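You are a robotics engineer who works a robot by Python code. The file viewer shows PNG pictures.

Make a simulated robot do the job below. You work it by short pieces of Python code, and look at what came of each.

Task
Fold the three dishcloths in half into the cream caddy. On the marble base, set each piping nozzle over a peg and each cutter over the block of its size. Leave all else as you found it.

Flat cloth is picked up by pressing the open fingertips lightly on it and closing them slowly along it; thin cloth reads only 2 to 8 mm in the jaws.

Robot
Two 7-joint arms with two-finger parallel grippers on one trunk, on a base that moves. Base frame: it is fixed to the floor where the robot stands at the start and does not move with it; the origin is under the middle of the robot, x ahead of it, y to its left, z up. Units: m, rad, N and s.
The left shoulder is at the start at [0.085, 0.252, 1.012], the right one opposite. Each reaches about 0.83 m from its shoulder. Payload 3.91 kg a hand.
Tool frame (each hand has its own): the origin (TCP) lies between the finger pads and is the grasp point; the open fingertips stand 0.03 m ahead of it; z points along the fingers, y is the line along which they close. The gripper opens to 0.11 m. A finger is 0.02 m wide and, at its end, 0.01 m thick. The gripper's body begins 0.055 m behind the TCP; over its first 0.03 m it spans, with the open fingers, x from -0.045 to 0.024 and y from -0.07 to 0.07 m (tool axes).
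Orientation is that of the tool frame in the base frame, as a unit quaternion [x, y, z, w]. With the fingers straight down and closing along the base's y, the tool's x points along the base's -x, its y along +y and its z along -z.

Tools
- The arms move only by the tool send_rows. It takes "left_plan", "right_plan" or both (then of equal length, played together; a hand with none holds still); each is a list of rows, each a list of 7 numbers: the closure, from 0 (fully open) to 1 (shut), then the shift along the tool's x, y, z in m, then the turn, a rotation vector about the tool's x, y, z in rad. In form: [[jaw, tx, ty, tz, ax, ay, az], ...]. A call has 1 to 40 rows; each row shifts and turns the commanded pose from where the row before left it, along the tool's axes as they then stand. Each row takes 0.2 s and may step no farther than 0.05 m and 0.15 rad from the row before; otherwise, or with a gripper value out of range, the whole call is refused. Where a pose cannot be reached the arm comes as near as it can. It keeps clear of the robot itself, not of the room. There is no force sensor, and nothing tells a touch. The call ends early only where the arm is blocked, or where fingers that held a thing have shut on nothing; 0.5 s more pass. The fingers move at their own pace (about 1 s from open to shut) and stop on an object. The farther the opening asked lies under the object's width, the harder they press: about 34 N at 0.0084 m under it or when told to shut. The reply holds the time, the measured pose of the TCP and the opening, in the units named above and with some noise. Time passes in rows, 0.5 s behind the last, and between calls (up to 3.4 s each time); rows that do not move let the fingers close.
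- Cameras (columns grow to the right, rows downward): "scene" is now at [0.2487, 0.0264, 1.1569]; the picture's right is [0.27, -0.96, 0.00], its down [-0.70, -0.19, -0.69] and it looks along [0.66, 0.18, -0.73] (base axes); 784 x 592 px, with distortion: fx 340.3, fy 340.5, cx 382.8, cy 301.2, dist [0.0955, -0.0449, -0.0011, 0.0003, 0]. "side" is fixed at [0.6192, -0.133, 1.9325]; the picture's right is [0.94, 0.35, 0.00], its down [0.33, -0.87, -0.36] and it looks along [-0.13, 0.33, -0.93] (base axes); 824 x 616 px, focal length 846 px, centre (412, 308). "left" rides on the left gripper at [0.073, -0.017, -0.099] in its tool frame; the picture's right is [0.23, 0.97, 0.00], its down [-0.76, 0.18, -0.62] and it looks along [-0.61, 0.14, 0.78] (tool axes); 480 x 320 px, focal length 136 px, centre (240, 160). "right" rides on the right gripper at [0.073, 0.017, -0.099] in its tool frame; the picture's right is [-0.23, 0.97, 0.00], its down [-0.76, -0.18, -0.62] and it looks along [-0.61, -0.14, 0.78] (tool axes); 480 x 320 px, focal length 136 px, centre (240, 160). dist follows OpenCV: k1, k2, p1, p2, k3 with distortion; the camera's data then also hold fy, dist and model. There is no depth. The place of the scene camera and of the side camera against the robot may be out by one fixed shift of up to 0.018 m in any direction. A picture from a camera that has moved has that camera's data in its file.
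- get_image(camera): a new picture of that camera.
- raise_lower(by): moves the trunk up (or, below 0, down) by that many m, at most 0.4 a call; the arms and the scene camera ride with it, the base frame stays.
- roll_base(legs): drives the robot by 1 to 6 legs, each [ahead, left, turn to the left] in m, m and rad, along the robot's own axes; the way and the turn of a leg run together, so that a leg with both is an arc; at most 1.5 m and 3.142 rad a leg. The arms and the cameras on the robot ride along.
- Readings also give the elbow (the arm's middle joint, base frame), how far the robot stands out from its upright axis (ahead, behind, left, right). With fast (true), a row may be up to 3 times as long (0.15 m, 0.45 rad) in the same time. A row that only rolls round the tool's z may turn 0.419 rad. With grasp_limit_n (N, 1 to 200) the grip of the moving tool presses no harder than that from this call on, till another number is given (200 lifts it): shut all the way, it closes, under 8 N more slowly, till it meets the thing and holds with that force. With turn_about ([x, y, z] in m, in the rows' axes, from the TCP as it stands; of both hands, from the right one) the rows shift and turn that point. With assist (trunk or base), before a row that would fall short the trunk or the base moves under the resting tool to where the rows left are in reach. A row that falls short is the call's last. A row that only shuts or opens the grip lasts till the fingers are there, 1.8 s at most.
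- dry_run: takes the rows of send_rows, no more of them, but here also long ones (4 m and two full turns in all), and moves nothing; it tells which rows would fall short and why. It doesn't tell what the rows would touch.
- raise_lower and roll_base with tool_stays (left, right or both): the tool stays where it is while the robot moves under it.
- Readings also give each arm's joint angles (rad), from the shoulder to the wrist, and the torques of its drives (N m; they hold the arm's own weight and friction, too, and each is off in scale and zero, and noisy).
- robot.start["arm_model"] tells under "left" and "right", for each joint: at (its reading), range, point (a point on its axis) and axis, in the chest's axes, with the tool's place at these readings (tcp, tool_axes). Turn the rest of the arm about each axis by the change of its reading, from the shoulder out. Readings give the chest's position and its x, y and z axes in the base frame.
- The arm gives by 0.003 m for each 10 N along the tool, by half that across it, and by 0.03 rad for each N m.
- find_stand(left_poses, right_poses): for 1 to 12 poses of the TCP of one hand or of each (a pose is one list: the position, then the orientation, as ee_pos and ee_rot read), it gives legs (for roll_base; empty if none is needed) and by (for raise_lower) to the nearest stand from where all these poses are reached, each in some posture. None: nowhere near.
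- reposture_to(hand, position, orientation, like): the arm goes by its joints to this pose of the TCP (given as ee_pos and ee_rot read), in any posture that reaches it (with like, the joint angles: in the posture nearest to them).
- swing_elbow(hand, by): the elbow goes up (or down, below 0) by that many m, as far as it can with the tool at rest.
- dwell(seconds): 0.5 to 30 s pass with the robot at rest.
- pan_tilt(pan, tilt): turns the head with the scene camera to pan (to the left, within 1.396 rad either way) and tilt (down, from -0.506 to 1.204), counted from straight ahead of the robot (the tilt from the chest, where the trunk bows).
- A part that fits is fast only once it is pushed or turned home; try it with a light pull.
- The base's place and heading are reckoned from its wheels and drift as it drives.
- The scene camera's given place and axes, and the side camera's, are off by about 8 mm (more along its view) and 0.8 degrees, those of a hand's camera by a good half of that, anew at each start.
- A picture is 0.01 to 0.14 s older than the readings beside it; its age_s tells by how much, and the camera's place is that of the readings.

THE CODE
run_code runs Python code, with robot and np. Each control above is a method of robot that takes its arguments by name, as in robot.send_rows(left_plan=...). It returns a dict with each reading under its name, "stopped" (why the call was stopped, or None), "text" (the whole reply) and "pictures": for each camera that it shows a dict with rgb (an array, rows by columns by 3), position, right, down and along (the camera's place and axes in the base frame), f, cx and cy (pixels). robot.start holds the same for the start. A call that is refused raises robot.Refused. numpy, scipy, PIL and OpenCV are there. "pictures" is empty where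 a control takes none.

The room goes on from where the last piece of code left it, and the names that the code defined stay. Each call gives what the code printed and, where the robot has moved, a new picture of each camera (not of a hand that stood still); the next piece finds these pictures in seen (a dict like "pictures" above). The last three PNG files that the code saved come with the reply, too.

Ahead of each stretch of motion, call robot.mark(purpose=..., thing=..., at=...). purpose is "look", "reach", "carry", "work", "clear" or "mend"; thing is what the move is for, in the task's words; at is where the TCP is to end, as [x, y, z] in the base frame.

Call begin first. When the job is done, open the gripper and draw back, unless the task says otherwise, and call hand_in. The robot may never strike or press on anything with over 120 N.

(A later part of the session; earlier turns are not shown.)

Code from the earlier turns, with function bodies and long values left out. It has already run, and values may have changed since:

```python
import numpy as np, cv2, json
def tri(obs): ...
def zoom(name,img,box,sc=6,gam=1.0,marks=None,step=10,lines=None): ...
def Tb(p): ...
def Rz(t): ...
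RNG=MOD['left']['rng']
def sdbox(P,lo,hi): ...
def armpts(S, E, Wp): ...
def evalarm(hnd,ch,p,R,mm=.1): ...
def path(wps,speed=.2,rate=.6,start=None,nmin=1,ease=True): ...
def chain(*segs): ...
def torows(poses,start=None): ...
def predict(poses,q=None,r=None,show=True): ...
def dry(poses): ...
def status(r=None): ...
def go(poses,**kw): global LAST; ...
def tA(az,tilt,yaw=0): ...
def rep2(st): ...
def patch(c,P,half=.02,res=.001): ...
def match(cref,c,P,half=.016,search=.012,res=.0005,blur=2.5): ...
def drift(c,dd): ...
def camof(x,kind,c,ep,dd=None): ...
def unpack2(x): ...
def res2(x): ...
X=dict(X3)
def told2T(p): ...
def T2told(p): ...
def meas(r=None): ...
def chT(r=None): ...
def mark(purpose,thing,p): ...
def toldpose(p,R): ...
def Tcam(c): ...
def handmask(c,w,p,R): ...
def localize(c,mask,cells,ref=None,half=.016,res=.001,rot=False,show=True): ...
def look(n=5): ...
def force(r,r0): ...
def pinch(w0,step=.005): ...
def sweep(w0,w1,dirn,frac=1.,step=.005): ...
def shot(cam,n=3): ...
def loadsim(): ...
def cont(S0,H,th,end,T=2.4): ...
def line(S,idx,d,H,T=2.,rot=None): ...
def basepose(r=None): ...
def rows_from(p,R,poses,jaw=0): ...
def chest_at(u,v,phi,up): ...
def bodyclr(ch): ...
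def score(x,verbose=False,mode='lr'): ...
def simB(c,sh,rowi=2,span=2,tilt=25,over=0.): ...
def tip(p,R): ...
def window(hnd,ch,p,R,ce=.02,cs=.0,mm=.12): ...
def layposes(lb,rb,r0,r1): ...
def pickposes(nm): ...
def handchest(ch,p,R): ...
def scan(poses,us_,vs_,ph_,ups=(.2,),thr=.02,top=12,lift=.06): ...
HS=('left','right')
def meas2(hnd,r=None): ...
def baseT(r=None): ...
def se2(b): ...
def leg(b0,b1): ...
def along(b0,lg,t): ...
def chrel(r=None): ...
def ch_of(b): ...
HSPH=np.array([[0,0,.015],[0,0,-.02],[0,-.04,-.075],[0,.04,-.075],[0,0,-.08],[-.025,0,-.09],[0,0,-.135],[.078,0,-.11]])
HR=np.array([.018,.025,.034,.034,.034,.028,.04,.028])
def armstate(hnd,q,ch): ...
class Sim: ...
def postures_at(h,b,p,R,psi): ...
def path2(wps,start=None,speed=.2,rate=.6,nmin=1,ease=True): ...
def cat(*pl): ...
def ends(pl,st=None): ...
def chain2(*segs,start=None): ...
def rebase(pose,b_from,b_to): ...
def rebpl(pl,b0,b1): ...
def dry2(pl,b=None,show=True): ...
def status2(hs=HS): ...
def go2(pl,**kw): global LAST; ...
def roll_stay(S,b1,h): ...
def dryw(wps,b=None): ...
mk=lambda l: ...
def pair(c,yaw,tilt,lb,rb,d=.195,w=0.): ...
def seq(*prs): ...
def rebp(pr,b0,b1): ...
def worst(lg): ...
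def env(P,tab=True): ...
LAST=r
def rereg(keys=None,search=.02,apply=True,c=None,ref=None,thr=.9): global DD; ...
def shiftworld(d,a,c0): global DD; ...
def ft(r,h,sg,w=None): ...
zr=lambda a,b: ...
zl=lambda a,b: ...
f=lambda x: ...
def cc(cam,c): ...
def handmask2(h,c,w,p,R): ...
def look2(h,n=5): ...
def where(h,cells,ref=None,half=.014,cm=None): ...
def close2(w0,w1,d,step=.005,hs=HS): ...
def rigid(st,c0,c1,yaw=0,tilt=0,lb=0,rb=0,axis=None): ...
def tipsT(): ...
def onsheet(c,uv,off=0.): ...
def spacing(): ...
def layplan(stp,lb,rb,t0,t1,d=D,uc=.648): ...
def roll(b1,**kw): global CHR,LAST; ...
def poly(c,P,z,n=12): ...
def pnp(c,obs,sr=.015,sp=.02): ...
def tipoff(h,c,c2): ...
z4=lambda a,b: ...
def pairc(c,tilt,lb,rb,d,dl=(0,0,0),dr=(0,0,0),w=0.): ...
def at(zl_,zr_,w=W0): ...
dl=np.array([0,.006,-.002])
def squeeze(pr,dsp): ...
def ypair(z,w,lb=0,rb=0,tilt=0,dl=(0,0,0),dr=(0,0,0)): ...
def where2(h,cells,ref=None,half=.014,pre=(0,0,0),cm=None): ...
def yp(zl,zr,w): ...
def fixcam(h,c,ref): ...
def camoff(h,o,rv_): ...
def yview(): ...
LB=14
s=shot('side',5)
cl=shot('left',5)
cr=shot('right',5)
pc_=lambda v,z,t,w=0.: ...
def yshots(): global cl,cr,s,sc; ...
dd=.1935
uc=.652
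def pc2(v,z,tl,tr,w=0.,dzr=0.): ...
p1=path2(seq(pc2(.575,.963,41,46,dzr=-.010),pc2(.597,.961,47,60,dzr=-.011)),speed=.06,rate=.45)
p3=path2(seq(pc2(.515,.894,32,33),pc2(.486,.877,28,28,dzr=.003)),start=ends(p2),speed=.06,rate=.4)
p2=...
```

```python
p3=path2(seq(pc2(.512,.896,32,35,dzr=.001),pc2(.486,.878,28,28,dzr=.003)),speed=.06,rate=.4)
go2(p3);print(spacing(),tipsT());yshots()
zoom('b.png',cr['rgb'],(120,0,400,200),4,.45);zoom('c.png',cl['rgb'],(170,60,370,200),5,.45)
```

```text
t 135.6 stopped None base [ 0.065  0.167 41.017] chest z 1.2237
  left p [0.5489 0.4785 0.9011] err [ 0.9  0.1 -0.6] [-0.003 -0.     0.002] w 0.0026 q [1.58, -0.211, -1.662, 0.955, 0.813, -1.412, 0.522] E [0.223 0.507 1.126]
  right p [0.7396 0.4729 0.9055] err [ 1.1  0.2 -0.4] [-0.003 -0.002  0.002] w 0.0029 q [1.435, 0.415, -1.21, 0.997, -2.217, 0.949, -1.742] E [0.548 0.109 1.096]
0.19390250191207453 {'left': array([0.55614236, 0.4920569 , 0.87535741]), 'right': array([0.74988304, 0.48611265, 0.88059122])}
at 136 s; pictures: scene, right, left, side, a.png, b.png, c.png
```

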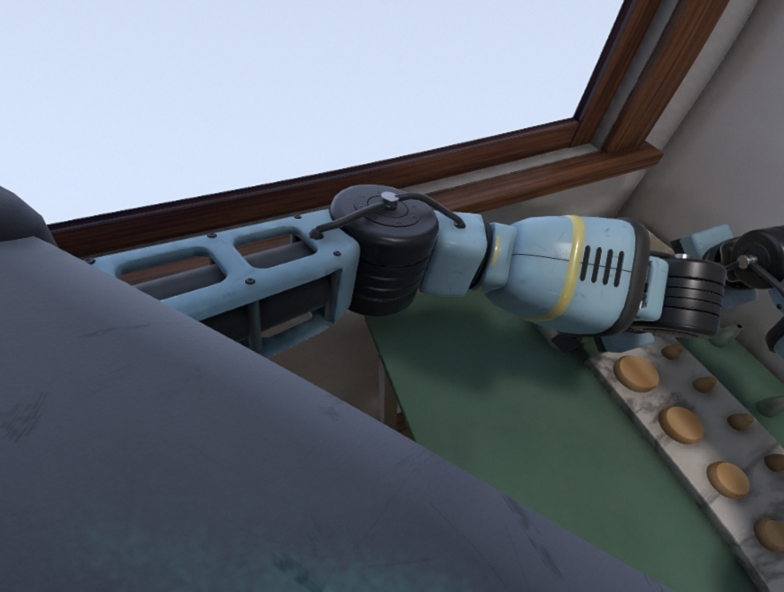

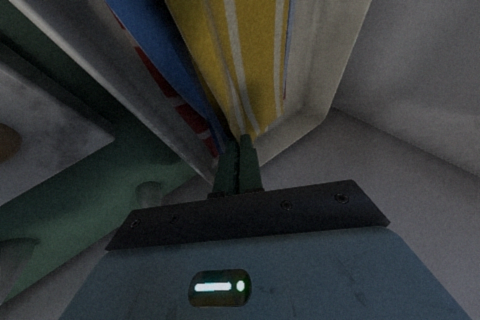

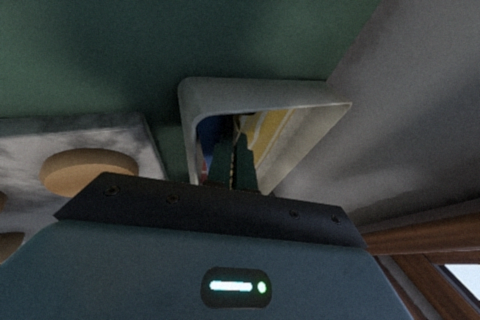

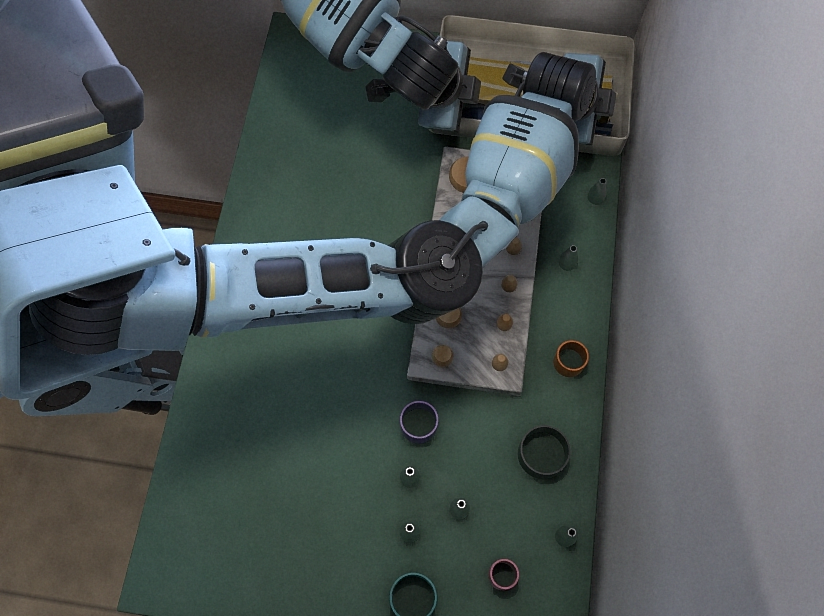

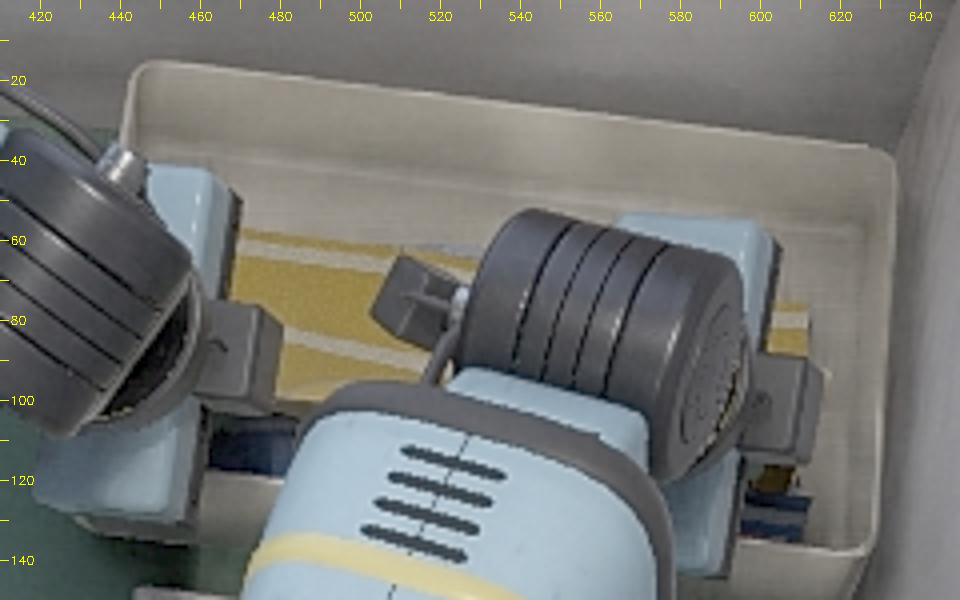

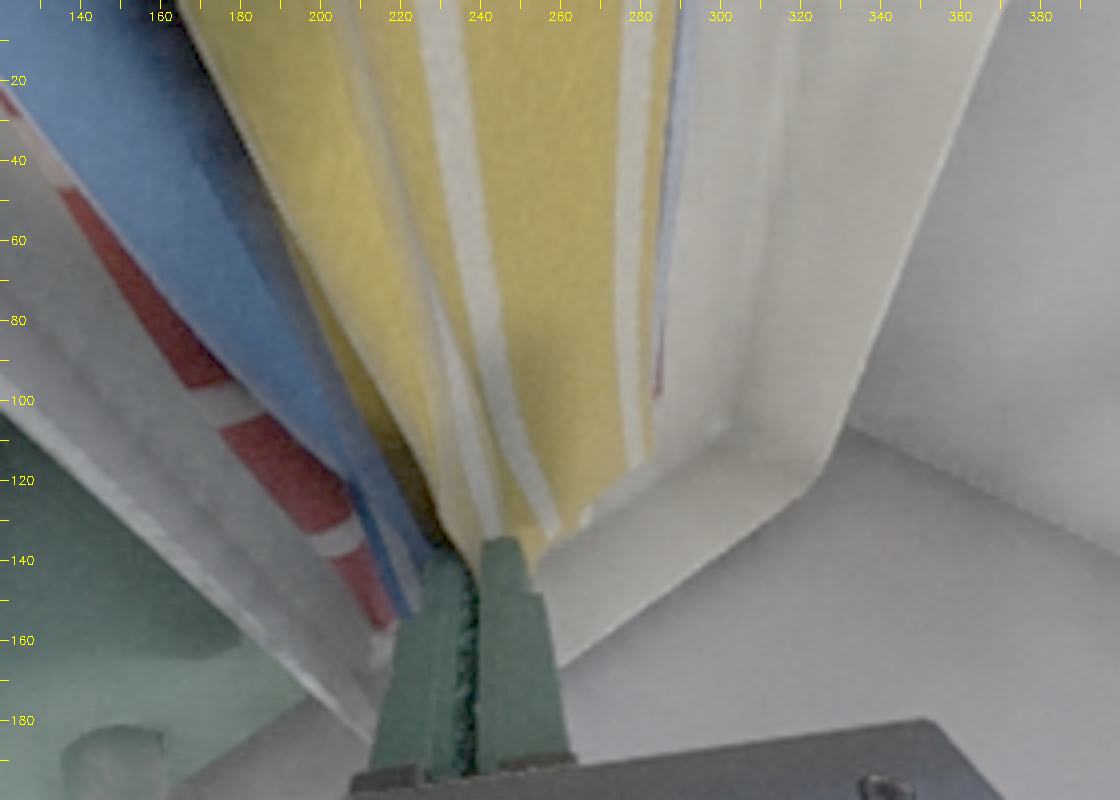

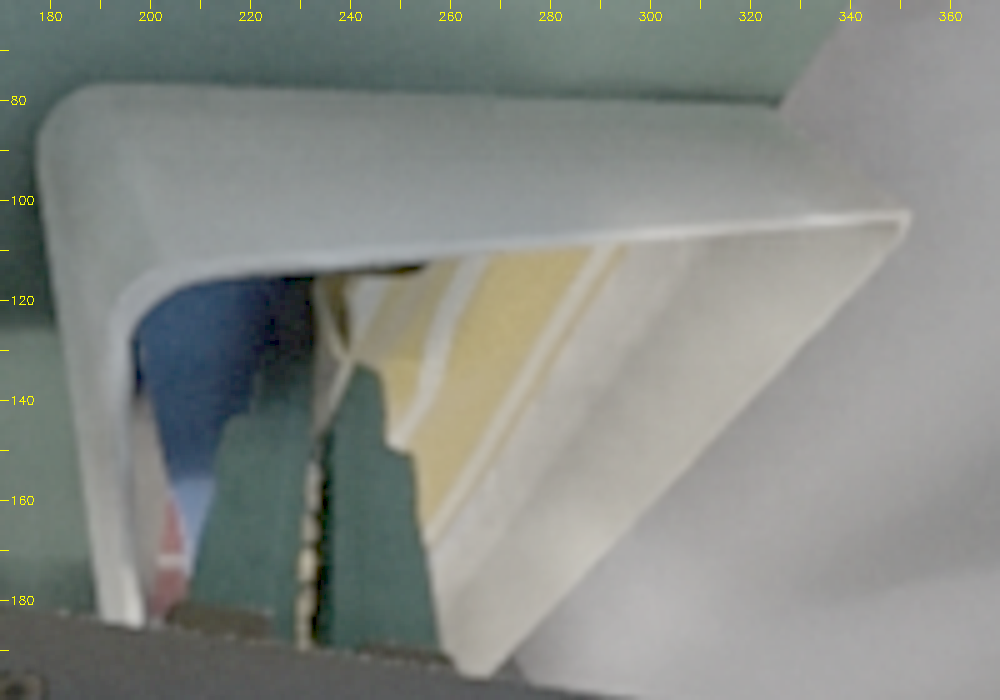

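```python
s=shot('side',10);cr=shot('right',16)
zoom('a.png',s['rgb'],(585,60,635,140),12,.55);zoom('b.png',cr['rgb'],(235,85,305,160),13,.5)
for nm,ob in (('spot',[(s,(617,94)),(cr,(267.5,129))]),('top corner',[(s,(612,75.5)),(cr,(283,114.5))])):
    P,e=tri(ob);print(nm,Tb(P).round(4),e)
```

```text
spot [0.7812 0.5373 0.8603] [array([0., 0.]), array([-0.1, -0. ])]
top corner [0.7713 0.5653 0.8623] [array([-0.1,  1.4]), array([ 1.4, -0.3])]
at 136 s; pictures: a.png, b.png
```

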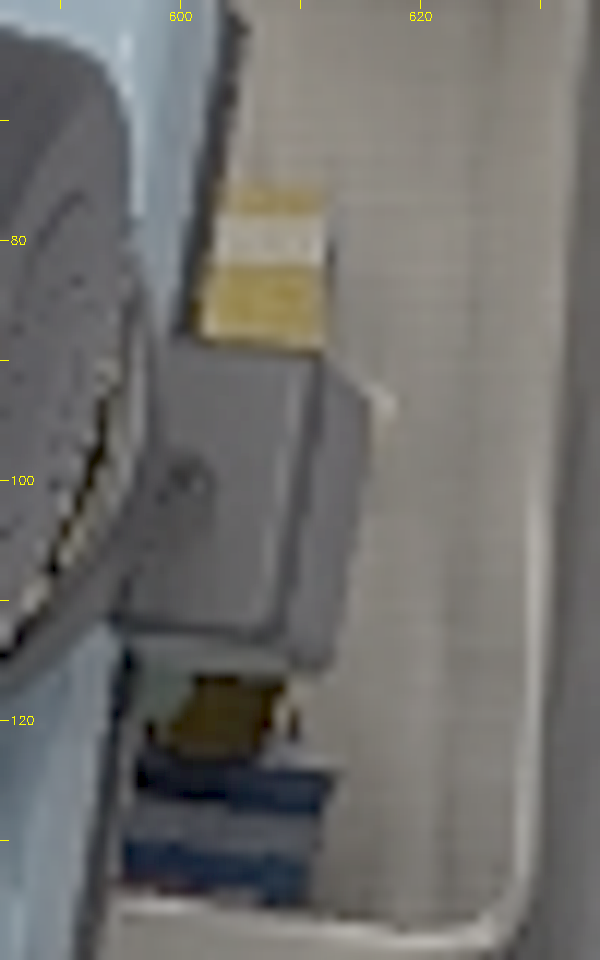

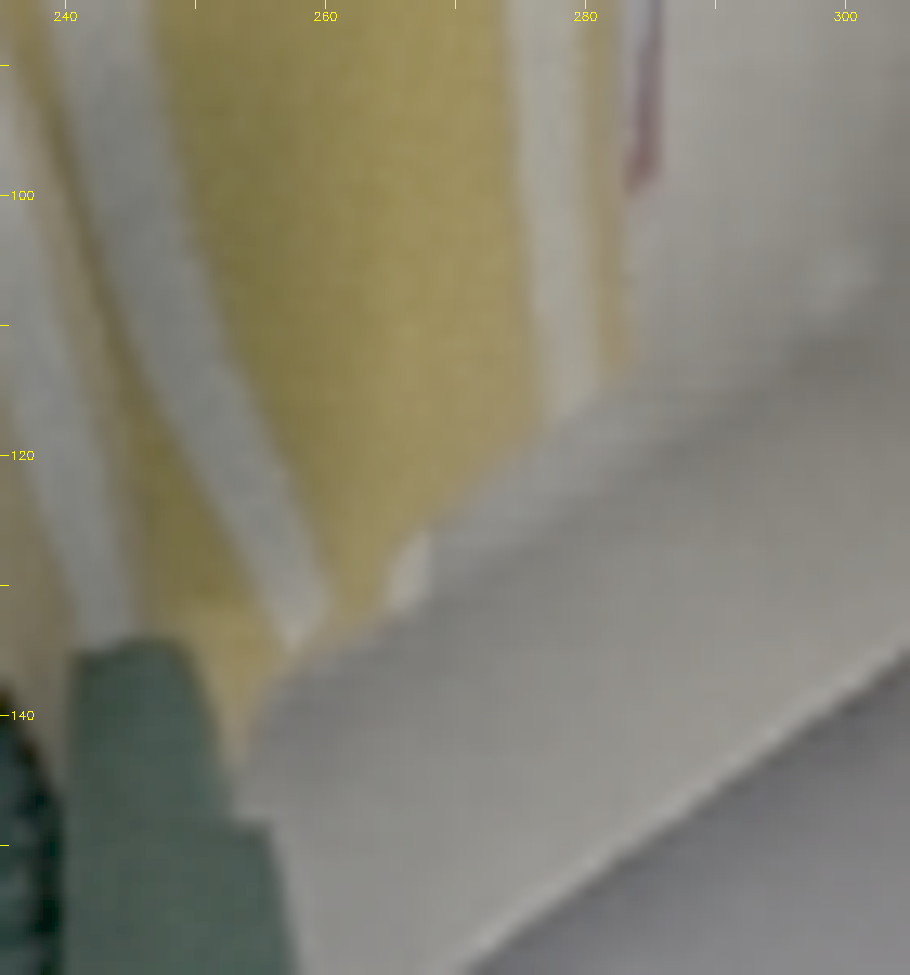

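```python
def pc3(vl,vr,zl,zr,tl,tr,w=0.):
    return {'left':pairc((uc,vl,zl),tl,LB,20,dd,dl,w=w)['left'],'right':pairc((uc,vr,zr),tr,LB,20,dd,dl,w=w)['right']}
p4=path2(seq(pc3(.481,.474,.879,.886,26,24)),speed=.03,rate=.3)
Sim().rows(p4);mark('work','yellow dishcloth',p4['right'][-1][0]);go2(p4);print(spacing(),tipsT())
s=shot('side',10);cr=shot('right',16)
zoom('a.png',s['rgb'],(585,60,635,140),12,.55);zoom('b.png',cr['rgb'],(200,85,305,170),10,.5)
```

```text
rows: gap 0.022 body 0.031 err 0.000
   l arm 0.073 hand 0.113 chest -0.007 lim 0.19(j2) minz 0.902 | p [0.548 0.474 0.903] E [0.22 0.51 1.13] q [ 1.58 -0.2  -1.64  0.97  0.83 -1.41  0.52]
   r arm 0.084 hand 0.045 chest 0.066 lim 0.65(j5) minz 0.908 | p [0.738 0.463 0.912] E [0.55 0.11 1.1 ] q [ 1.46  0.43 -1.22  1.02 -2.21  1.03 -1.74]
t 136.4 stopped None base [ 0.065  0.167 41.017] chest z 1.2237
  left p [0.5486 0.4746 0.9022] err [ 0.7  0.4 -1. ] [0.001 0.004 0.002] w 0.0026 q [1.58, -0.208, -1.644, 0.96, 0.831, -1.41, 0.515] E [0.222 0.508 1.126]
  right p [0.7402 0.4631 0.9112] err [ 1.7  0.5 -0.6] [-0.001  0.005  0.002] w 0.0029 q [1.461, 0.421, -1.223, 1.004, -2.201, 1.026, -1.756] E [0.552 0.109 1.103]
0.19519862629522866 {'left': array([0.55578325, 0.48744105, 0.87602149]), 'right': array([0.75032945, 0.4745343 , 0.88538602])}
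at 136 s; pictures: scene, right, left, side, a.png, b.png
```

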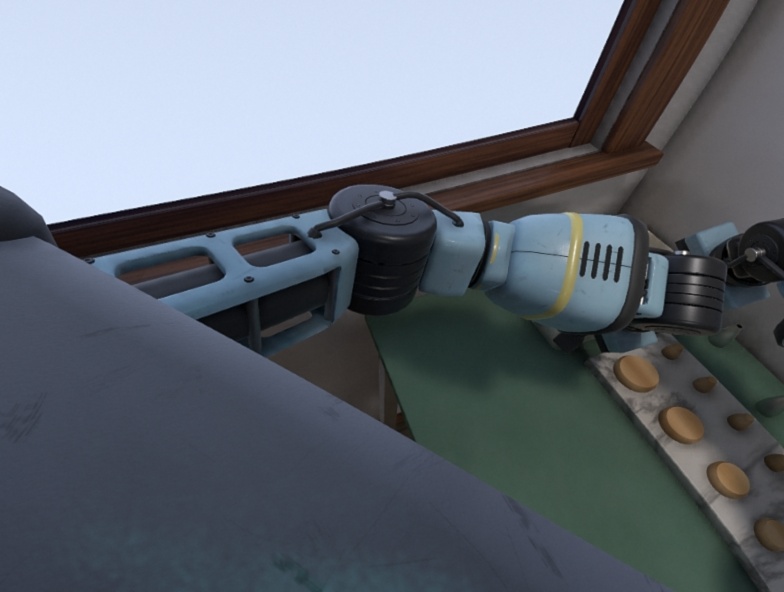

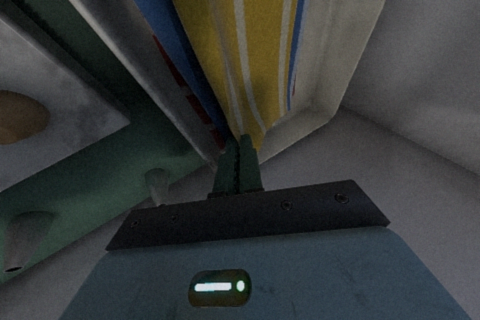

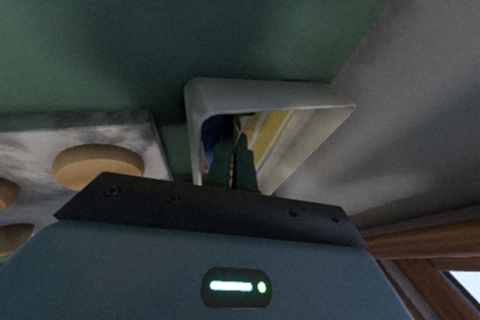

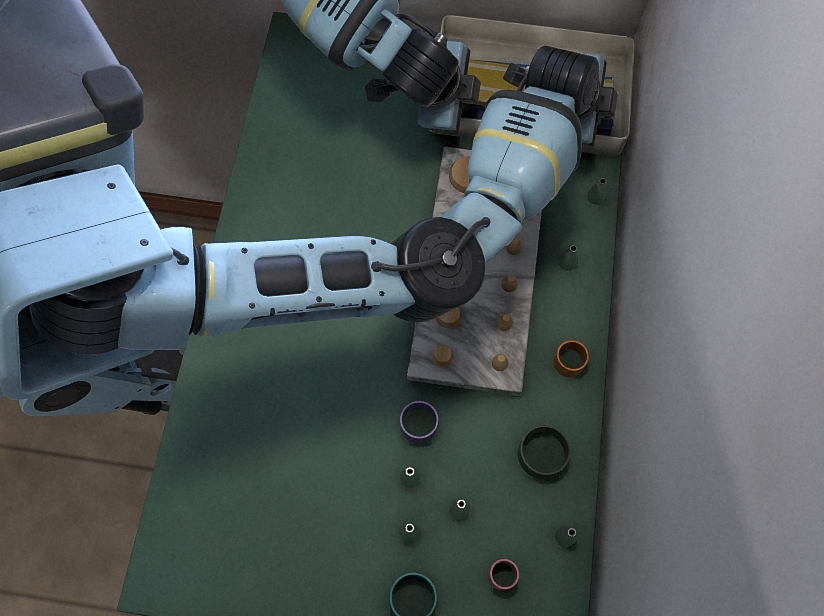

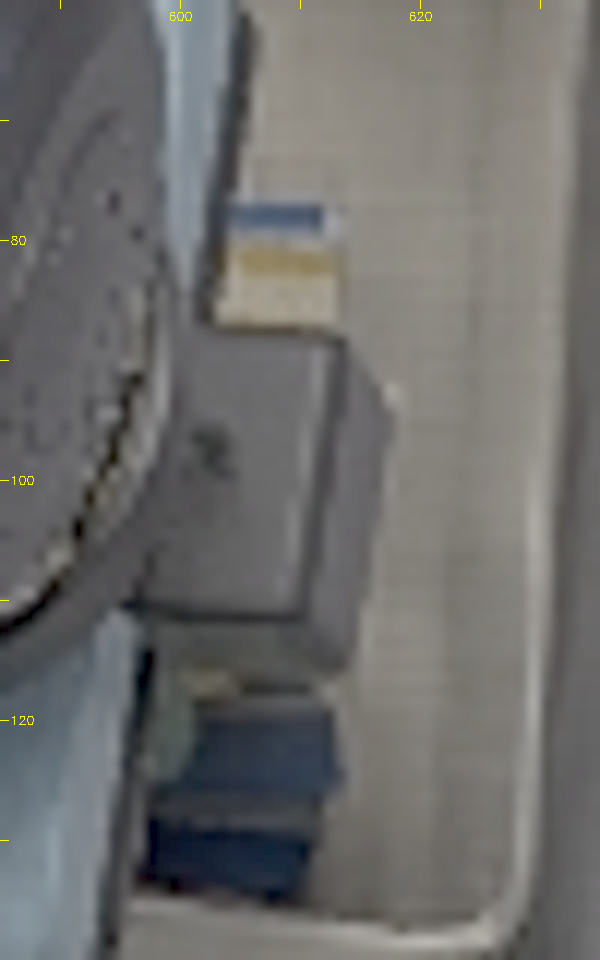

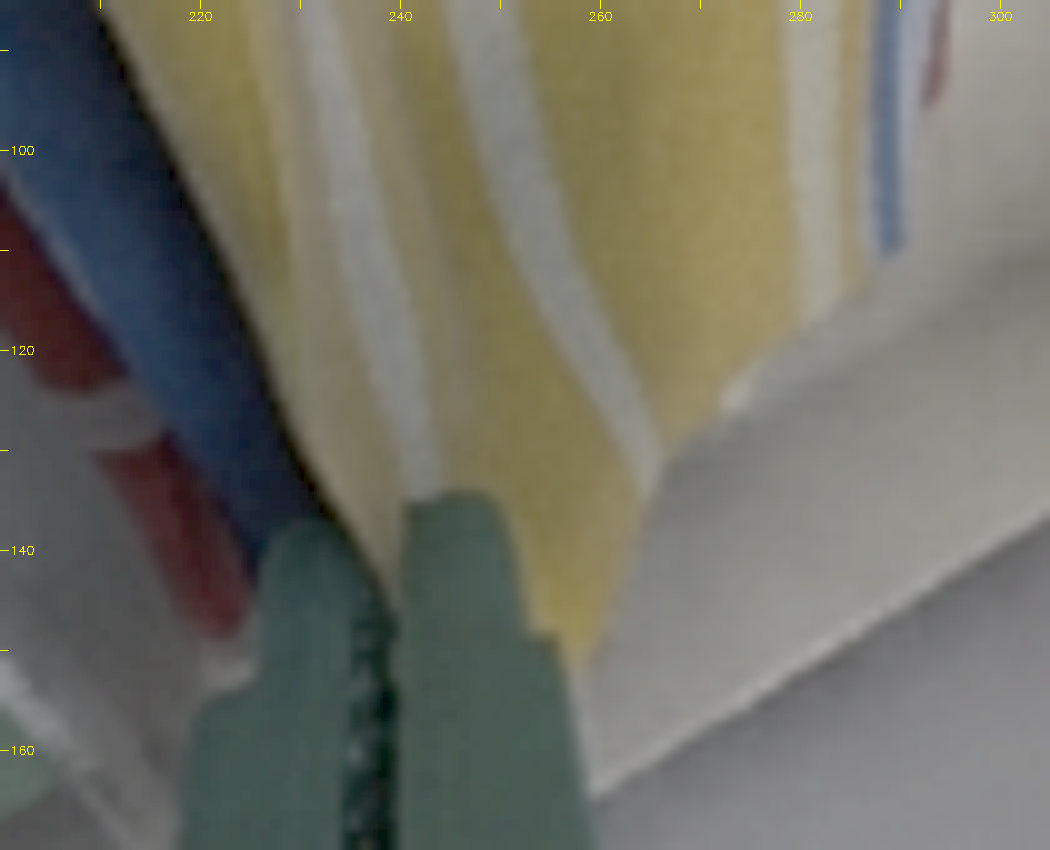

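```python
pu=chain2((seq(pc3(.482,.476,.881,.888,26,24,.016)),dict(nmin=2,ease=False)),(seq(pc3(.465,.460,.912,.918,26,24,.018),pc3(.452,.448,.955,.96,21,20,.03)),dict(speed=.09)))
Sim().rows(pu);mark('clear','yellow dishcloth',pu['right'][-1][0]);go2(pu)
s=shot('side',5);cl=shot('left',6);cr=shot('right',6)
zoom('a.png',s['rgb'],(410,0,650,150),4,.6);zoom('b.png',cr['rgb'],(120,0,400,200),4,.45);zoom('c.png',cl['rgb'],(170,60,370,200),5,.45)
```

```text
rows: gap 0.022 body 0.031 err 0.000
   l arm 0.073 hand 0.112 chest -0.007 lim 0.19(j2) minz 0.904 | p [0.548 0.448 0.98 ] E [0.23 0.52 1.16] q [ 1.68 -0.19 -1.52  1.09  0.94 -1.54  0.52]
   r arm 0.084 hand 0.045 chest 0.066 lim 0.65(j5) minz 0.913 | p [0.738 0.438 0.987] E [0.57 0.09 1.14] q [ 1.56  0.51 -1.21  1.18 -2.16  1.24 -1.73]
t 138.7 stopped None base [ 0.065  0.167 41.017] chest z 1.2234
  left p [0.5494 0.4479 0.9801] err [ 1.4  0.4 -0.1] [ 0.002 -0.001  0.004] w 0.0307 q [1.688, -0.192, -1.529, 1.079, 0.942, -1.538, 0.524] E [0.227 0.518 1.162]
  right p [0.7394 0.4387 0.9859] err [ 0.9  0.4 -0.6] [-0.001 -0.001  0.   ] w 0.031 q [1.55, 0.508, -1.187, 1.176, -2.176, 1.253, -1.738] E [0.568 0.088 1.134]
at 139 s; pictures: scene, right, left, side, a.png, b.png, c.png
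```

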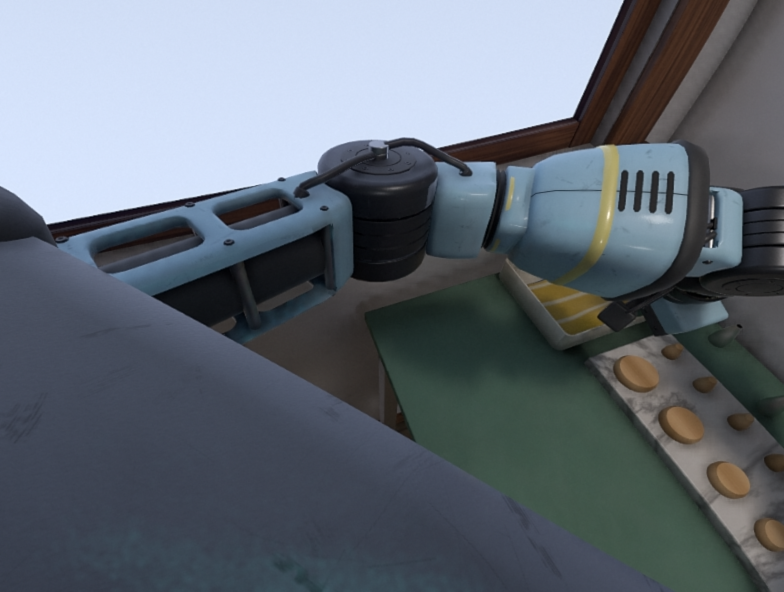

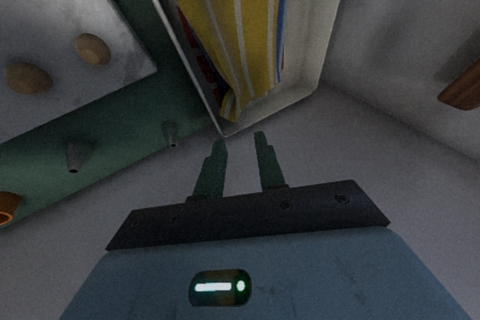

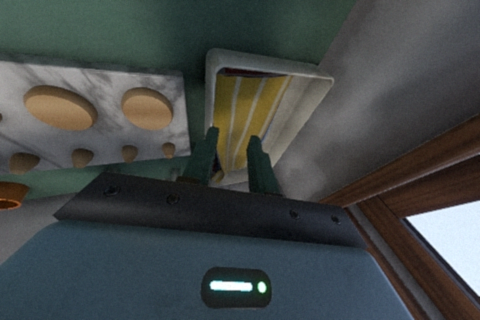

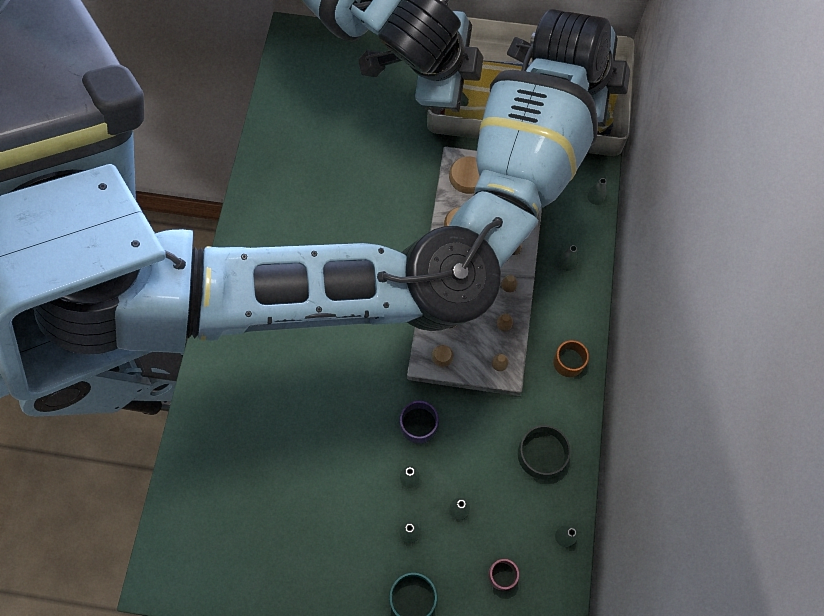

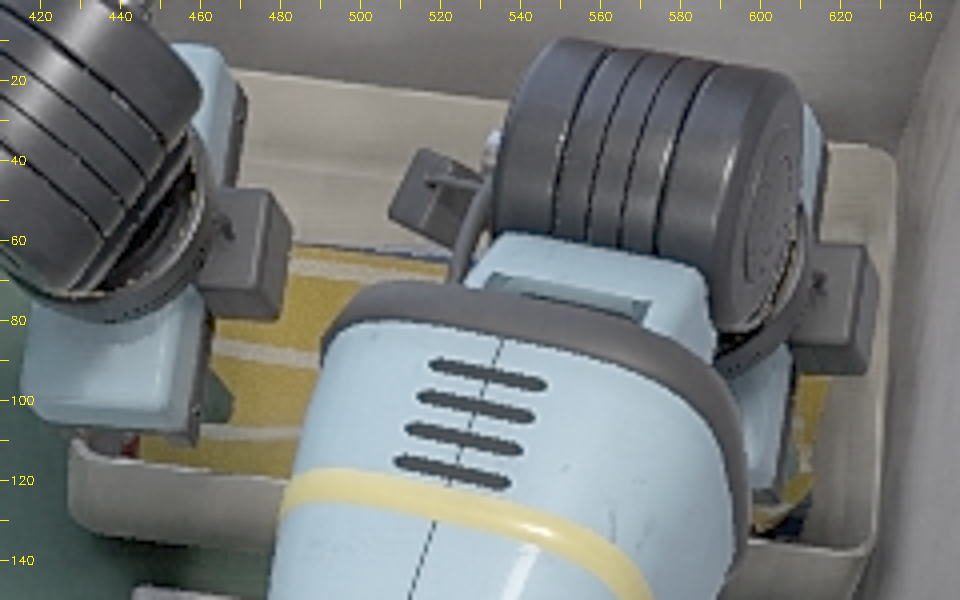

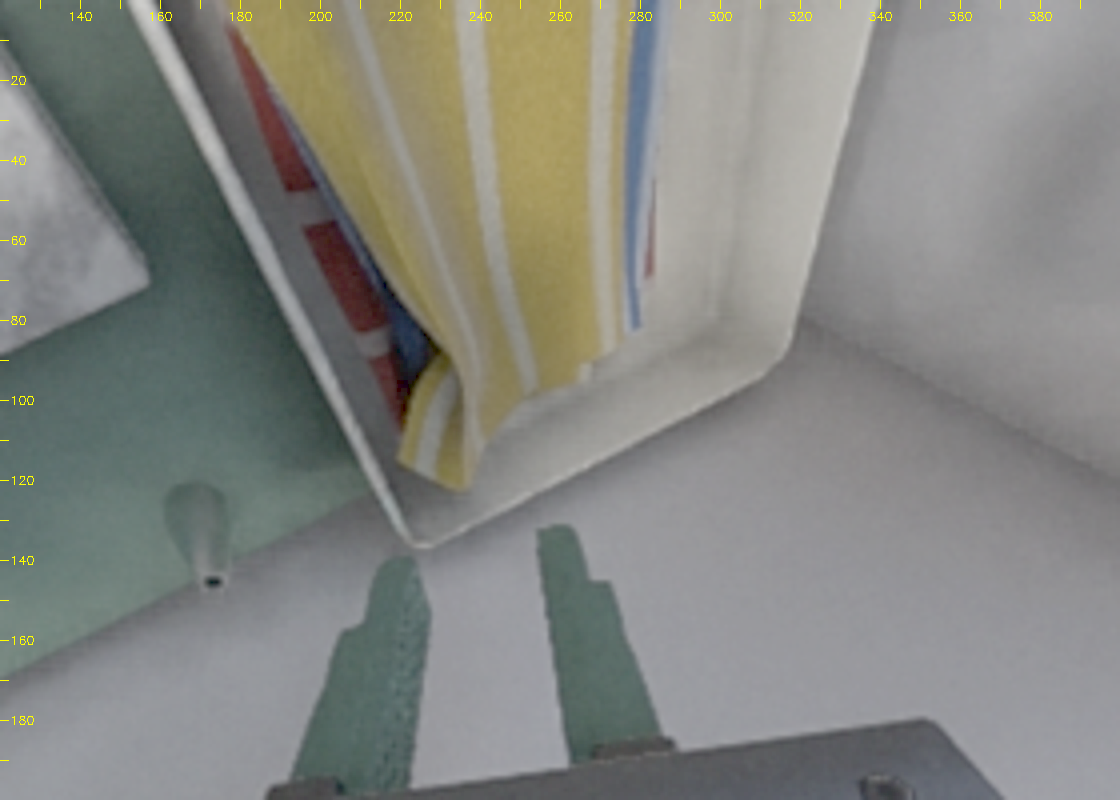

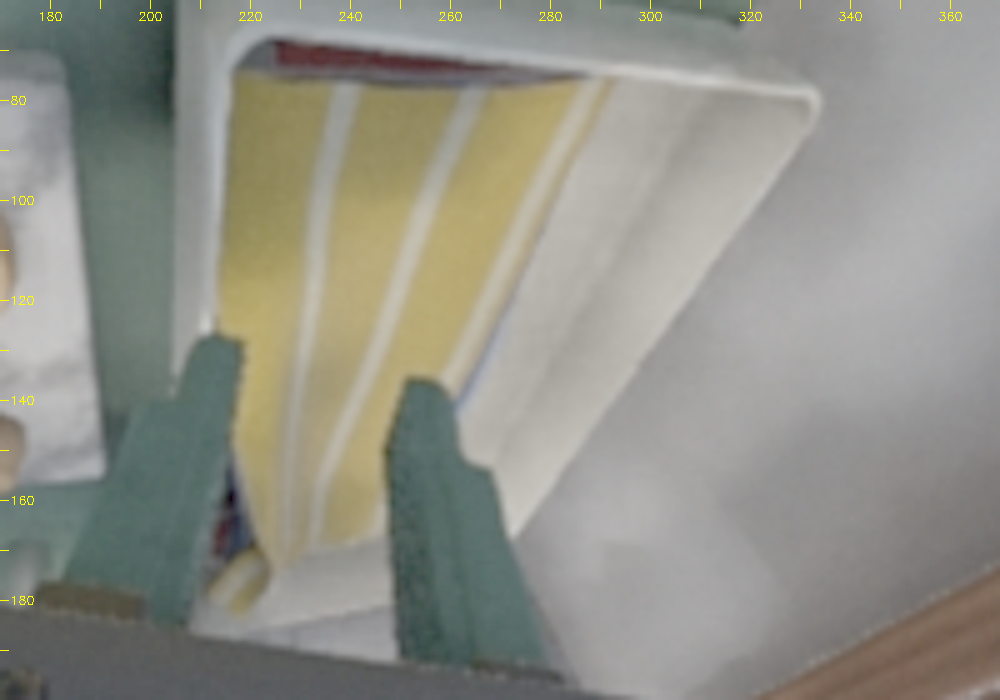

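```python
print(RNG,HSPH,HR)
OB={k:Tb(X[k]) for k in X if k[:2] in('n_','c_','p_','b_')}
for k in OB: print(k,OB[k].round(4))
import time
t0=time.time()
ch=ch_of(baseT())
for k in ['n_6','p_6','n_5','p_4','p_1','n_1','n_4','n_2','c_te','c_pk','c_bk','b_5','b_1']:
    o=k+' '
    for az,tl in [(0,0),(0,25),(20,25),(-20,25),(-40,20),(30,15)]:
        p=np.r_[OB[k][:2],.895];R=tA(az,tl);w,e=window('right',ch,p,R,ce=.03,mm=.15)
        o+=' | %d,%d: '%(az,tl)+('%d..%d h%.0f'%(w.min(),w.max(),e['ch']*1e3) if len(w) else '-')
    print(o)
print(time.time()-t0)
```

```text
[[-1.15192  2.96706]
 [-0.40143  2.56563]
 [-2.56563  2.56563]
 [ 0.03491  2.51327]
 [-2.86234  2.86234]
 [-2.00713  2.00713]
 [-3.00197  3.00197]] [[ 0.     0.     0.015]
 [ 0.     0.    -0.02 ]
 [ 0.    -0.04  -0.075]
 [ 0.     0.04  -0.075]
 [ 0.     0.    -0.08 ]
 [-0.025  0.    -0.09 ]
 [ 0.     0.    -0.135]
 [ 0.078  0.    -0.11 ]] [0.018 0.025 0.034 0.034 0.034 0.028 0.04  0.028]
b_1 [0.5799 0.0868 0.8814]
b_2 [0.5796 0.1445 0.8814]
b_3 [0.579  0.2084 0.8814]
b_4 [0.5796 0.2804 0.8814]
b_5 [0.5793 0.3589 0.8814]
c_bk [ 0.7225 -0.018   0.8787]
c_or [0.7465 0.1108 0.8787]
c_pk [ 0.6888 -0.1718  0.8787]
c_pu [ 0.5614 -0.0034  0.8787]
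c_te [ 0.5855 -0.2133  0.8787]
n_1 [ 0.5604 -0.0721  0.8956]
n_2 [ 0.5701 -0.1379  0.8956]
n_3 [ 0.6269 -0.1011  0.8956]
n_4 [ 0.7606 -0.1143  0.8956]
n_5 [0.7322 0.2555 0.8956]
n_6 [0.7642 0.3646 0.8956]
p_1 [0.654  0.0889 0.8929]
p_2 [0.6543 0.1448 0.8929]
p_3 [0.654  0.2005 0.8929]
p_4 [0.6541 0.2564 0.8929]
p_5 [0.6543 0.3121 0.8929]
p_6 [0.6544 0.3677 0.8929]
n_6  | 0,0: - | 0,25: -30..132 h26 | 20,25: -33..132 h20 | -20,25: -33..135 h20 | -40,20: -33..135 h1 | 30,15: -33..132 h5
p_6  | 0,0: 39..132 h106 | 0,25: -9..132 h135 | 20,25: -12..132 h130 | -20,25: -9..135 h130 | -40,20: -12..135 h111 | 30,15: -18..132 h115
n_5  | 0,0: - | 0,25: -30..123 h58 | 20,25: -33..120 h52 | -20,25: -27..126 h52 | -40,20: -33..129 h33 | 30,15: -33..123 h37
p_4  | 0,0: 48..123 h106 | 0,25: 48..123 h136 | 20,25: 48..120 h130 | -20,25: 60..126 h130 | -40,20: 69..126 h111 | 30,15: 42..120 h115
p_1  | 0,0: 48..105 h106 | 0,25: 30..105 h136 | 20,25: 27..87 h130 | -20,25: 48..108 h130 | -40,20: 60..108 h111 | 30,15: 27..99 h115
n_1  | 0,0: - | 0,25: - | 20,25: - | -20,25: - | -40,20: - | 30,15: 24..177 h155
n_4  | 0,0: - | 0,25: 6..42 h29 | 20,25: 3..42 h24 | -20,25: 9..48 h24 | -40,20: 6..57 h5 | 30,15: 0..45 h9
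n_2  | 0,0: 171..177 h120 | 0,25: 21..177 h120 | 20,25: 21..177 h102 | -20,25: 21..177 h124 | -40,20: 33..177 h132 | 30,15: 21..177 h89
c_te  | 0,0: 177..177 h45 | 0,25: 18..33 h45 | 20,25: - | -20,25: 21..177 h49 | -40,20: 18..177 h57 | 30,15: 21..21 h14
c_pk  | 0,0: 36..177 h71 | 0,25: 15..177 h86 | 20,25: 9..177 h68 | -20,25: 15..177 h90 | -40,20: 15..177 h76 | 30,15: 12..177 h55
c_bk  | 0,0: 39..84 h37 | 0,25: 18..54 h67 | 20,25: 18..48 h62 | -20,25: 18..69 h62 | -40,20: 36..87 h43 | 30,15: 15..57 h47
b_5  | 0,0: 51..132 h181 | 0,25: 57..135 h193 | 20,25: 30..132 h204 | -20,25: 75..138 h179 | -40,20: 75..138 h153 | 30,15: 45..132 h190
b_1  | 0,0: 54..102 h180 | 0,25: - | 20,25: - | -20,25: 63..108 h204 | -40,20: 72..108 h185 | 30,15: 33..87 h189
0.08928084373474121
at 139 s; pictures: none, as the robot has not moved
```

```python
KEYS=['n_6','n_5','n_4','n_2','n_1','n_3','c_te','c_pk','c_bk','c_or','c_pu','p_1','p_6','b_1','b_5']
def posescore(h,ch,k,tl=25,psr=(10,75)):
    best=(-1,None)
    for az in(-40,-20,0,20,40):
        p=np.r_[OB[k][:2],.895];R=tA(az,tl);e=evalarm(h,ch,p,R,.2)
        if e is None or e['ch']<.019: continue
        ps=np.degrees(e['ps']);ok=(e['Q'][:,1]<1.45)&(ps>psr[0])&(ps<psr[1])
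        if not ok.any(): continue
        sc_=np.minimum(np.minimum(e['ce'],e['cs']+.03),.1)[ok]
        # score: clearance kept over at least a 25 degree window
        u=np.unique(np.round(ps[ok]));g=np.array([sc_[np.round(ps[ok])==x].max() for x in u])
        if len(g)<9: continue
        v=max(g[i:i+9].min() for i in range(len(g)-8))
        if v>best[0]: best=(v,az)
    return best
res=[];t0=time.time()
for h in HS:
  for phi in range(-30,46,10):
    for u0 in(-.08,-.04,0,.04):
      for v0 in(0,.05,.1,.15,.2,.25):
        b=np.array([u0,v0,phi]);ch=ch_of(b);bc=bodyclr(ch)
        if bc<.03: continue
        sc_=[posescore(h,ch,k)[0] for k in KEYS]
        res.append((h,u0,v0,phi,bc,sc_))
print(time.time()-t0)
for h in HS:
    rr=sorted([r for r in res if r[0]==h],key=lambda r:-(min(r[5])+.2*np.mean(r[5])))[:14]
    for r in rr: print(r[:4],'body %.2f'%r[4],(np.array(r[5])*1e3).round().astype(int).tolist())
```

```text
13.127685546875
('left', 0, 0, -30) body 0.12 [74, 97, 73, 85, 80, 85, 78, 83, 95, 92, 80, 83, 97, 91, 76]
('left', 0.04, 0, -30) body 0.08 [74, 91, 78, 57, 63, 60, 71, 83, 84, 86, 71, 77, 84, 84, 70]
('left', 0.04, 0, -20) body 0.04 [74, 92, 55, 76, 74, 78, 52, 57, 91, 89, 70, 77, 84, 79, 65]
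('left', 0.04, 0.05, -30) body 0.08 [74, 88, 73, 70, 57, 68, 63, 71, 84, 83, 67, 74, 61, 78, 39]
('left', 0.04, 0.1, -30) body 0.08 [68, 85, 48, 71, 61, 74, 46, 52, 87, 81, 58, 71, 35, 73, 19]
('left', -0.04, 0, -30) body 0.15 [74, 100, -1000, 93, 92, 93, 76, 75, 100, 92, 90, 91, 100, 97, 89]
('left', 0, 0, -20) body 0.08 [74, 100, -1000, 75, 85, 81, 50, 46, 91, 92, 81, 86, 97, 89, 73]
('left', 0, 0.05, -30) body 0.12 [74, 94, -1000, 85, 86, 84, 62, 65, 97, 92, 80, 81, 74, 87, 45]
('left', 0.04, 0.05, -20) body 0.06 [74, 89, -1000, 61, 79, 70, 35, 35, 84, 91, 72, 76, 63, 76, 35]
('left', -0.08, 0.05, -30) body 0.19 [74, 100, -1000, 82, 100, 87, 52, -1000, 84, 92, 100, 100, 100, 100, 79]
('left', -0.04, 0.05, -30) body 0.15 [74, 100, -1000, 85, 96, 92, 59, -1000, 97, 92, 91, 90, 88, 95, 63]
('left', -0.04, 0, -20) body 0.12 [74, 100, -1000, 72, 92, 77, 45, -1000, 78, 92, 94, 97, 100, 99, 90]
('left', -0.04, 0.1, -30) body 0.15 [74, 100, -1000, 69, 89, 76, 35, -1000, 85, 92, 94, 94, 75, 93, 38]
('left', 0, 0.05, -20) body 0.10 [74, 97, -1000, 59, 80, 66, 30, -1000, 76, 92, 84, 88, 80, 87, 47]
('right', -0.04, 0.25, 40) body 0.07 [74, 99, 78, 66, 67, 80, 67, 91, 100, 92, 78, 97, 98, 100, 86]
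('right', 0, 0.25, 40) body 0.07 [74, 87, 78, 61, 60, 70, 61, 78, 94, 91, 63, 91, 76, 96, 68]
('right', 0, 0.25, 30) body 0.06 [70, 97, 78, 49, 46, 64, 50, 75, 94, 92, 56, 89, 87, 88, 83]
('right', 0.04, 0.25, 30) body 0.06 [74, 87, 78, 44, 44, 52, 44, 64, 88, 87, 46, 80, 75, 71, 58]
('right', 0.04, 0.25, 40) body 0.06 [74, 71, 78, 61, 60, 63, 60, 71, 89, 87, 56, 83, 50, 89, 42]
('right', -0.04, 0.2, 40) body 0.12 [69, 100, 78, 41, 40, 59, 43, 71, 97, 92, 49, 89, 94, 95, 89]
('right', 0.04, 0.25, 20) body 0.06 [52, 91, 78, 37, 36, 52, 40, 67, 89, 89, 48, 82, 77, 73, 77]
('right', 0, 0.2, 40) body 0.10 [74, 90, 74, 36, 33, 48, 36, 61, 92, 90, 38, 82, 89, 67, 66]
('right', 0.04, 0.2, 40) body 0.06 [74, 69, 63, 34, 30, 34, 33, 49, 76, 82, 28, 74, 56, 58, 39]
('right', 0.04, 0.2, 30) body 0.08 [69, 86, 64, 21, 20, 28, 21, 48, 80, 86, 24, 75, 75, 59, 65]
('right', 0, 0.15, 40) body 0.10 [69, 99, 63, 11, 12, 23, 7, 40, 77, 90, 17, 77, 88, 57, 76]
('right', -0.08, 0.25, 40) body 0.07 [-1000, 100, 78, 75, 78, 92, 79, 100, 100, 92, 92, 100, 100, 100, 99]
('right', -0.08, 0.25, 30) body 0.06 [-1000, 100, 73, 70, 74, 93, 73, 100, 100, 92, 93, 100, 92, 100, 100]
('right', -0.04, 0.25, 30) body 0.06 [-1000, 100, 78, 59, 60, 80, 62, 91, 100, 92, 74, 97, 95, 97, 94]
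at 139 s; pictures: none, as the robot has not moved
```

```python
KEYS2=['n_4','n_2','n_1','n_3','c_te','c_pk','c_bk','c_or','c_pu','p_1','p_4','b_1','b_5']
res=[];qL=np.array(LAST['left_joint angles'])
for phi in range(35,66,5):
    for u0 in(-.12,-.09,-.06,-.03,0):
      for v0 in(.14,.17,.2,.23):
        b=np.array([u0,v0,phi]);ch=ch_of(b);bc=bodyclr(ch)
        if bc<.03: continue
        sc_=[posescore('right',ch,k)[0] for k in KEYS2];a=armstate('left',qL,ch)
        res.append((u0,v0,phi,bc,sc_,a['ce'],a['ch'],a['p']))
for r in sorted(res,key=lambda r:-(min(r[4])+.2*np.mean(r[4])))[:24]: print(r[:3],'body %.2f'%r[3],(np.array(r[4])*1e3).round().astype(int).tolist(),'left %.3f %.3f'%r[5:7],r[7].round(2))
print({k:LAST[k] for k in LAST if 'out' in k or 'stand' in k})
print(LAST['text'][:1500])
```

```text
(-0.12, 0.23, 65) body 0.16 [78, 100, 100, 100, 100, 100, 100, 92, 100, 100, 100, 100, 100] left -0.021 -0.070 [0.21 0.68 0.98]
(-0.12, 0.23, 60) body 0.14 [78, 100, 100, 100, 100, 100, 100, 92, 100, 100, 100, 100, 100] left -0.019 -0.040 [0.25 0.65 0.98]
(-0.12, 0.2, 65) body 0.18 [78, 98, 100, 100, 99, 100, 100, 92, 100, 100, 99, 100, 100] left 0.009 -0.040 [0.21 0.65 0.98]
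(-0.12, 0.23, 55) body 0.12 [78, 95, 97, 100, 98, 100, 100, 92, 100, 100, 99, 100, 100] left -0.014 -0.007 [0.28 0.62 0.98]
(-0.09, 0.23, 65) body 0.15 [78, 100, 100, 100, 100, 100, 100, 92, 100, 100, 96, 100, 94] left -0.021 -0.070 [0.24 0.68 0.98]
(-0.09, 0.23, 60) body 0.14 [78, 98, 98, 100, 99, 100, 100, 92, 100, 100, 94, 100, 93] left -0.019 -0.040 [0.28 0.65 0.98]
(-0.06, 0.23, 65) body 0.12 [78, 100, 100, 100, 100, 100, 100, 92, 100, 100, 92, 100, 88] left -0.021 -0.070 [0.27 0.68 0.98]
(-0.12, 0.23, 50) body 0.11 [78, 86, 89, 100, 92, 100, 100, 92, 100, 100, 100, 100, 100] left -0.006 -0.002 [0.31 0.58 0.98]
(-0.09, 0.2, 65) body 0.15 [78, 92, 93, 100, 94, 100, 100, 92, 100, 100, 94, 100, 92] left 0.009 -0.040 [0.24 0.65 0.98]
(-0.12, 0.2, 60) body 0.17 [78, 86, 89, 99, 92, 100, 100, 92, 100, 100, 99, 100, 100] left 0.011 -0.010 [0.25 0.62 0.98]
(-0.06, 0.23, 60) body 0.13 [78, 96, 96, 99, 96, 100, 100, 92, 100, 100, 90, 100, 86] left -0.019 -0.040 [0.31 0.65 0.98]
(-0.09, 0.23, 55) body 0.12 [78, 88, 89, 98, 91, 100, 100, 92, 100, 100, 94, 100, 93] left -0.014 -0.007 [0.31 0.62 0.98]
(-0.03, 0.23, 65) body 0.09 [78, 94, 94, 100, 100, 100, 100, 92, 100, 98, 88, 100, 78] left -0.021 -0.070 [0.3  0.68 0.98]
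(-0.06, 0.2, 65) body 0.12 [78, 90, 88, 93, 91, 100, 100, 92, 95, 100, 90, 100, 85] left 0.009 -0.040 [0.27 0.65 0.98]
(-0.12, 0.17, 65) body 0.18 [78, 80, 81, 94, 82, 100, 100, 92, 95, 100, 99, 100, 100] left 0.039 -0.010 [0.21 0.62 0.98]
(-0.09, 0.23, 50) body 0.11 [78, 78, 82, 94, 82, 100, 100, 92, 93, 100, 94, 100, 95] left -0.006 -0.002 [0.34 0.58 0.98]
(-0.09, 0.2, 60) body 0.16 [78, 80, 82, 92, 83, 100, 100, 92, 93, 100, 93, 100, 92] left 0.011 -0.010 [0.28 0.62 0.98]
(-0.06, 0.23, 55) body 0.12 [78, 85, 83, 93, 87, 100, 100, 92, 91, 100, 89, 100, 85] left -0.014 -0.007 [0.34 0.62 0.98]
(-0.12, 0.2, 55) body 0.15 [78, 77, 79, 94, 82, 100, 100, 92, 96, 100, 100, 100, 100] left 0.016 -0.002 [0.28 0.59 0.98]
(-0.06, 0.2, 60) body 0.13 [78, 78, 76, 86, 77, 94, 100, 92, 84, 99, 89, 100, 84] left 0.011 -0.010 [0.31 0.62 0.98]
(-0.03, 0.23, 60) body 0.10 [78, 95, 93, 96, 94, 100, 100, 92, 95, 99, 86, 100, 74] left -0.019 -0.040 [0.34 0.65 0.98]
(-0.12, 0.23, 45) body 0.10 [73, 81, 84, 100, 86, 100, 100, 92, 100, 100, 100, 100, 100] left 0.004 0.031 [0.34 0.54 0.98]
(-0.06, 0.23, 50) body 0.11 [78, 74, 74, 87, 76, 96, 100, 92, 86, 99, 88, 100, 86] left -0.006 -0.002 [0.37 0.58 0.98]
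(-0.09, 0.17, 65) body 0.15 [78, 74, 73, 89, 77, 97, 100, 92, 85, 100, 94, 100, 91] left 0.039 -0.010 [0.24 0.62 0.98]
{"left joints allow a turn about the tool's z of": [3.491, -2.793], "right joints allow a turn about the tool's z of": [5.061, -1.396], 'stands out': [0.72, 0.28, 0.32, 0.47]}
time_s: 138.7
left_ee_pos: [0.4575, 0.5252, 0.9801]
left_ee_rot: [-0.064, 0.974, 0.192, 0.104]
left_width: 0.0307
left_joint angles: [1.688, -0.192, -1.529, 1.079, 0.942, -1.538, 0.524]
left_joint torques: [18.66, -2.33, 6.88, 1.29, -0.45, 0.01, 0.04]
left_elbow: [0.1282, 0.5391, 1.162]
right_ee_pos: [0.6463, 0.5489, 0.9859]
right_ee_rot: [-0.054, 0.969, 0.185, 0.156]
right_width: 0.031
right_joint angles: [1.55, 0.508, -1.187, 1.176, -2.176, 1.253, -1.738]
right_joint torques: [17.47, 1.22, 5.35, 2.48, -0.31, -0.5, 0.04]
right_elbow: [0.5379, 0.1742, 1.1341]
left joints allow a turn about the tool's z of: [3.491, -2.793]
right joints allow a turn about the tool's z of: [5.061, -1.396]
trunk travel left (down, up): [-0.472, 0.042]
robot x, y, heading: [0.0285, 0.1655, 0.889]
stands out: [0.72, 0.28, 0.32, 0.47]
chest position: [0.039, 0.1787, 1.2234]
chest axes: [[0.605, 0.7419, -0.289], [-0.775, 0.632, 0.0], [0.1827, 0.224, 0.9573]]
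head pan, tilt: [0.501, 0.949]
at 139 s; pictures: none, as the robot has not moved
```

```python
s=shot('side',10);cr=shot('right',16);cl=shot('left',16)
zoom('a.png',s['rgb'],(580,80,640,145),13,.55);zoom('b.png',cr['rgb'],(195,60,290,140),10,.5);zoom('c.png',cl['rgb'],(195,140,270,195),12,.5)
for nm,ob in (('A',[(s,(599,133)),(cr,(220,115))]),('B',[(s,(612.5,121)),(cr,(237,122.5))]),('A l',[(cl,(212,180)),(cr,(220,115))]),('B l',[(cl,(218.5,183)),(cr,(237,122.5))])):
    P,e=tri(ob);print(nm,Tb(P).round(4),e)
```

```text
A [0.755  0.4449 0.8919] [array([ 0.7, -0.6]), array([-0.9, -0.5])]
B [0.7712 0.4619 0.902 ] [array([ 1. , -1.2]), array([-1.4, -0.6])]
A l [0.7504 0.4522 0.8973] [array([-2.9,  1. ]), array([ 4.1, -3.2])]
B l [0.7804 0.4721 0.893 ] [array([-2.5,  0.6]), array([ 3.6, -2.4])]
at 139 s; pictures: a.png, b.png, c.png
```

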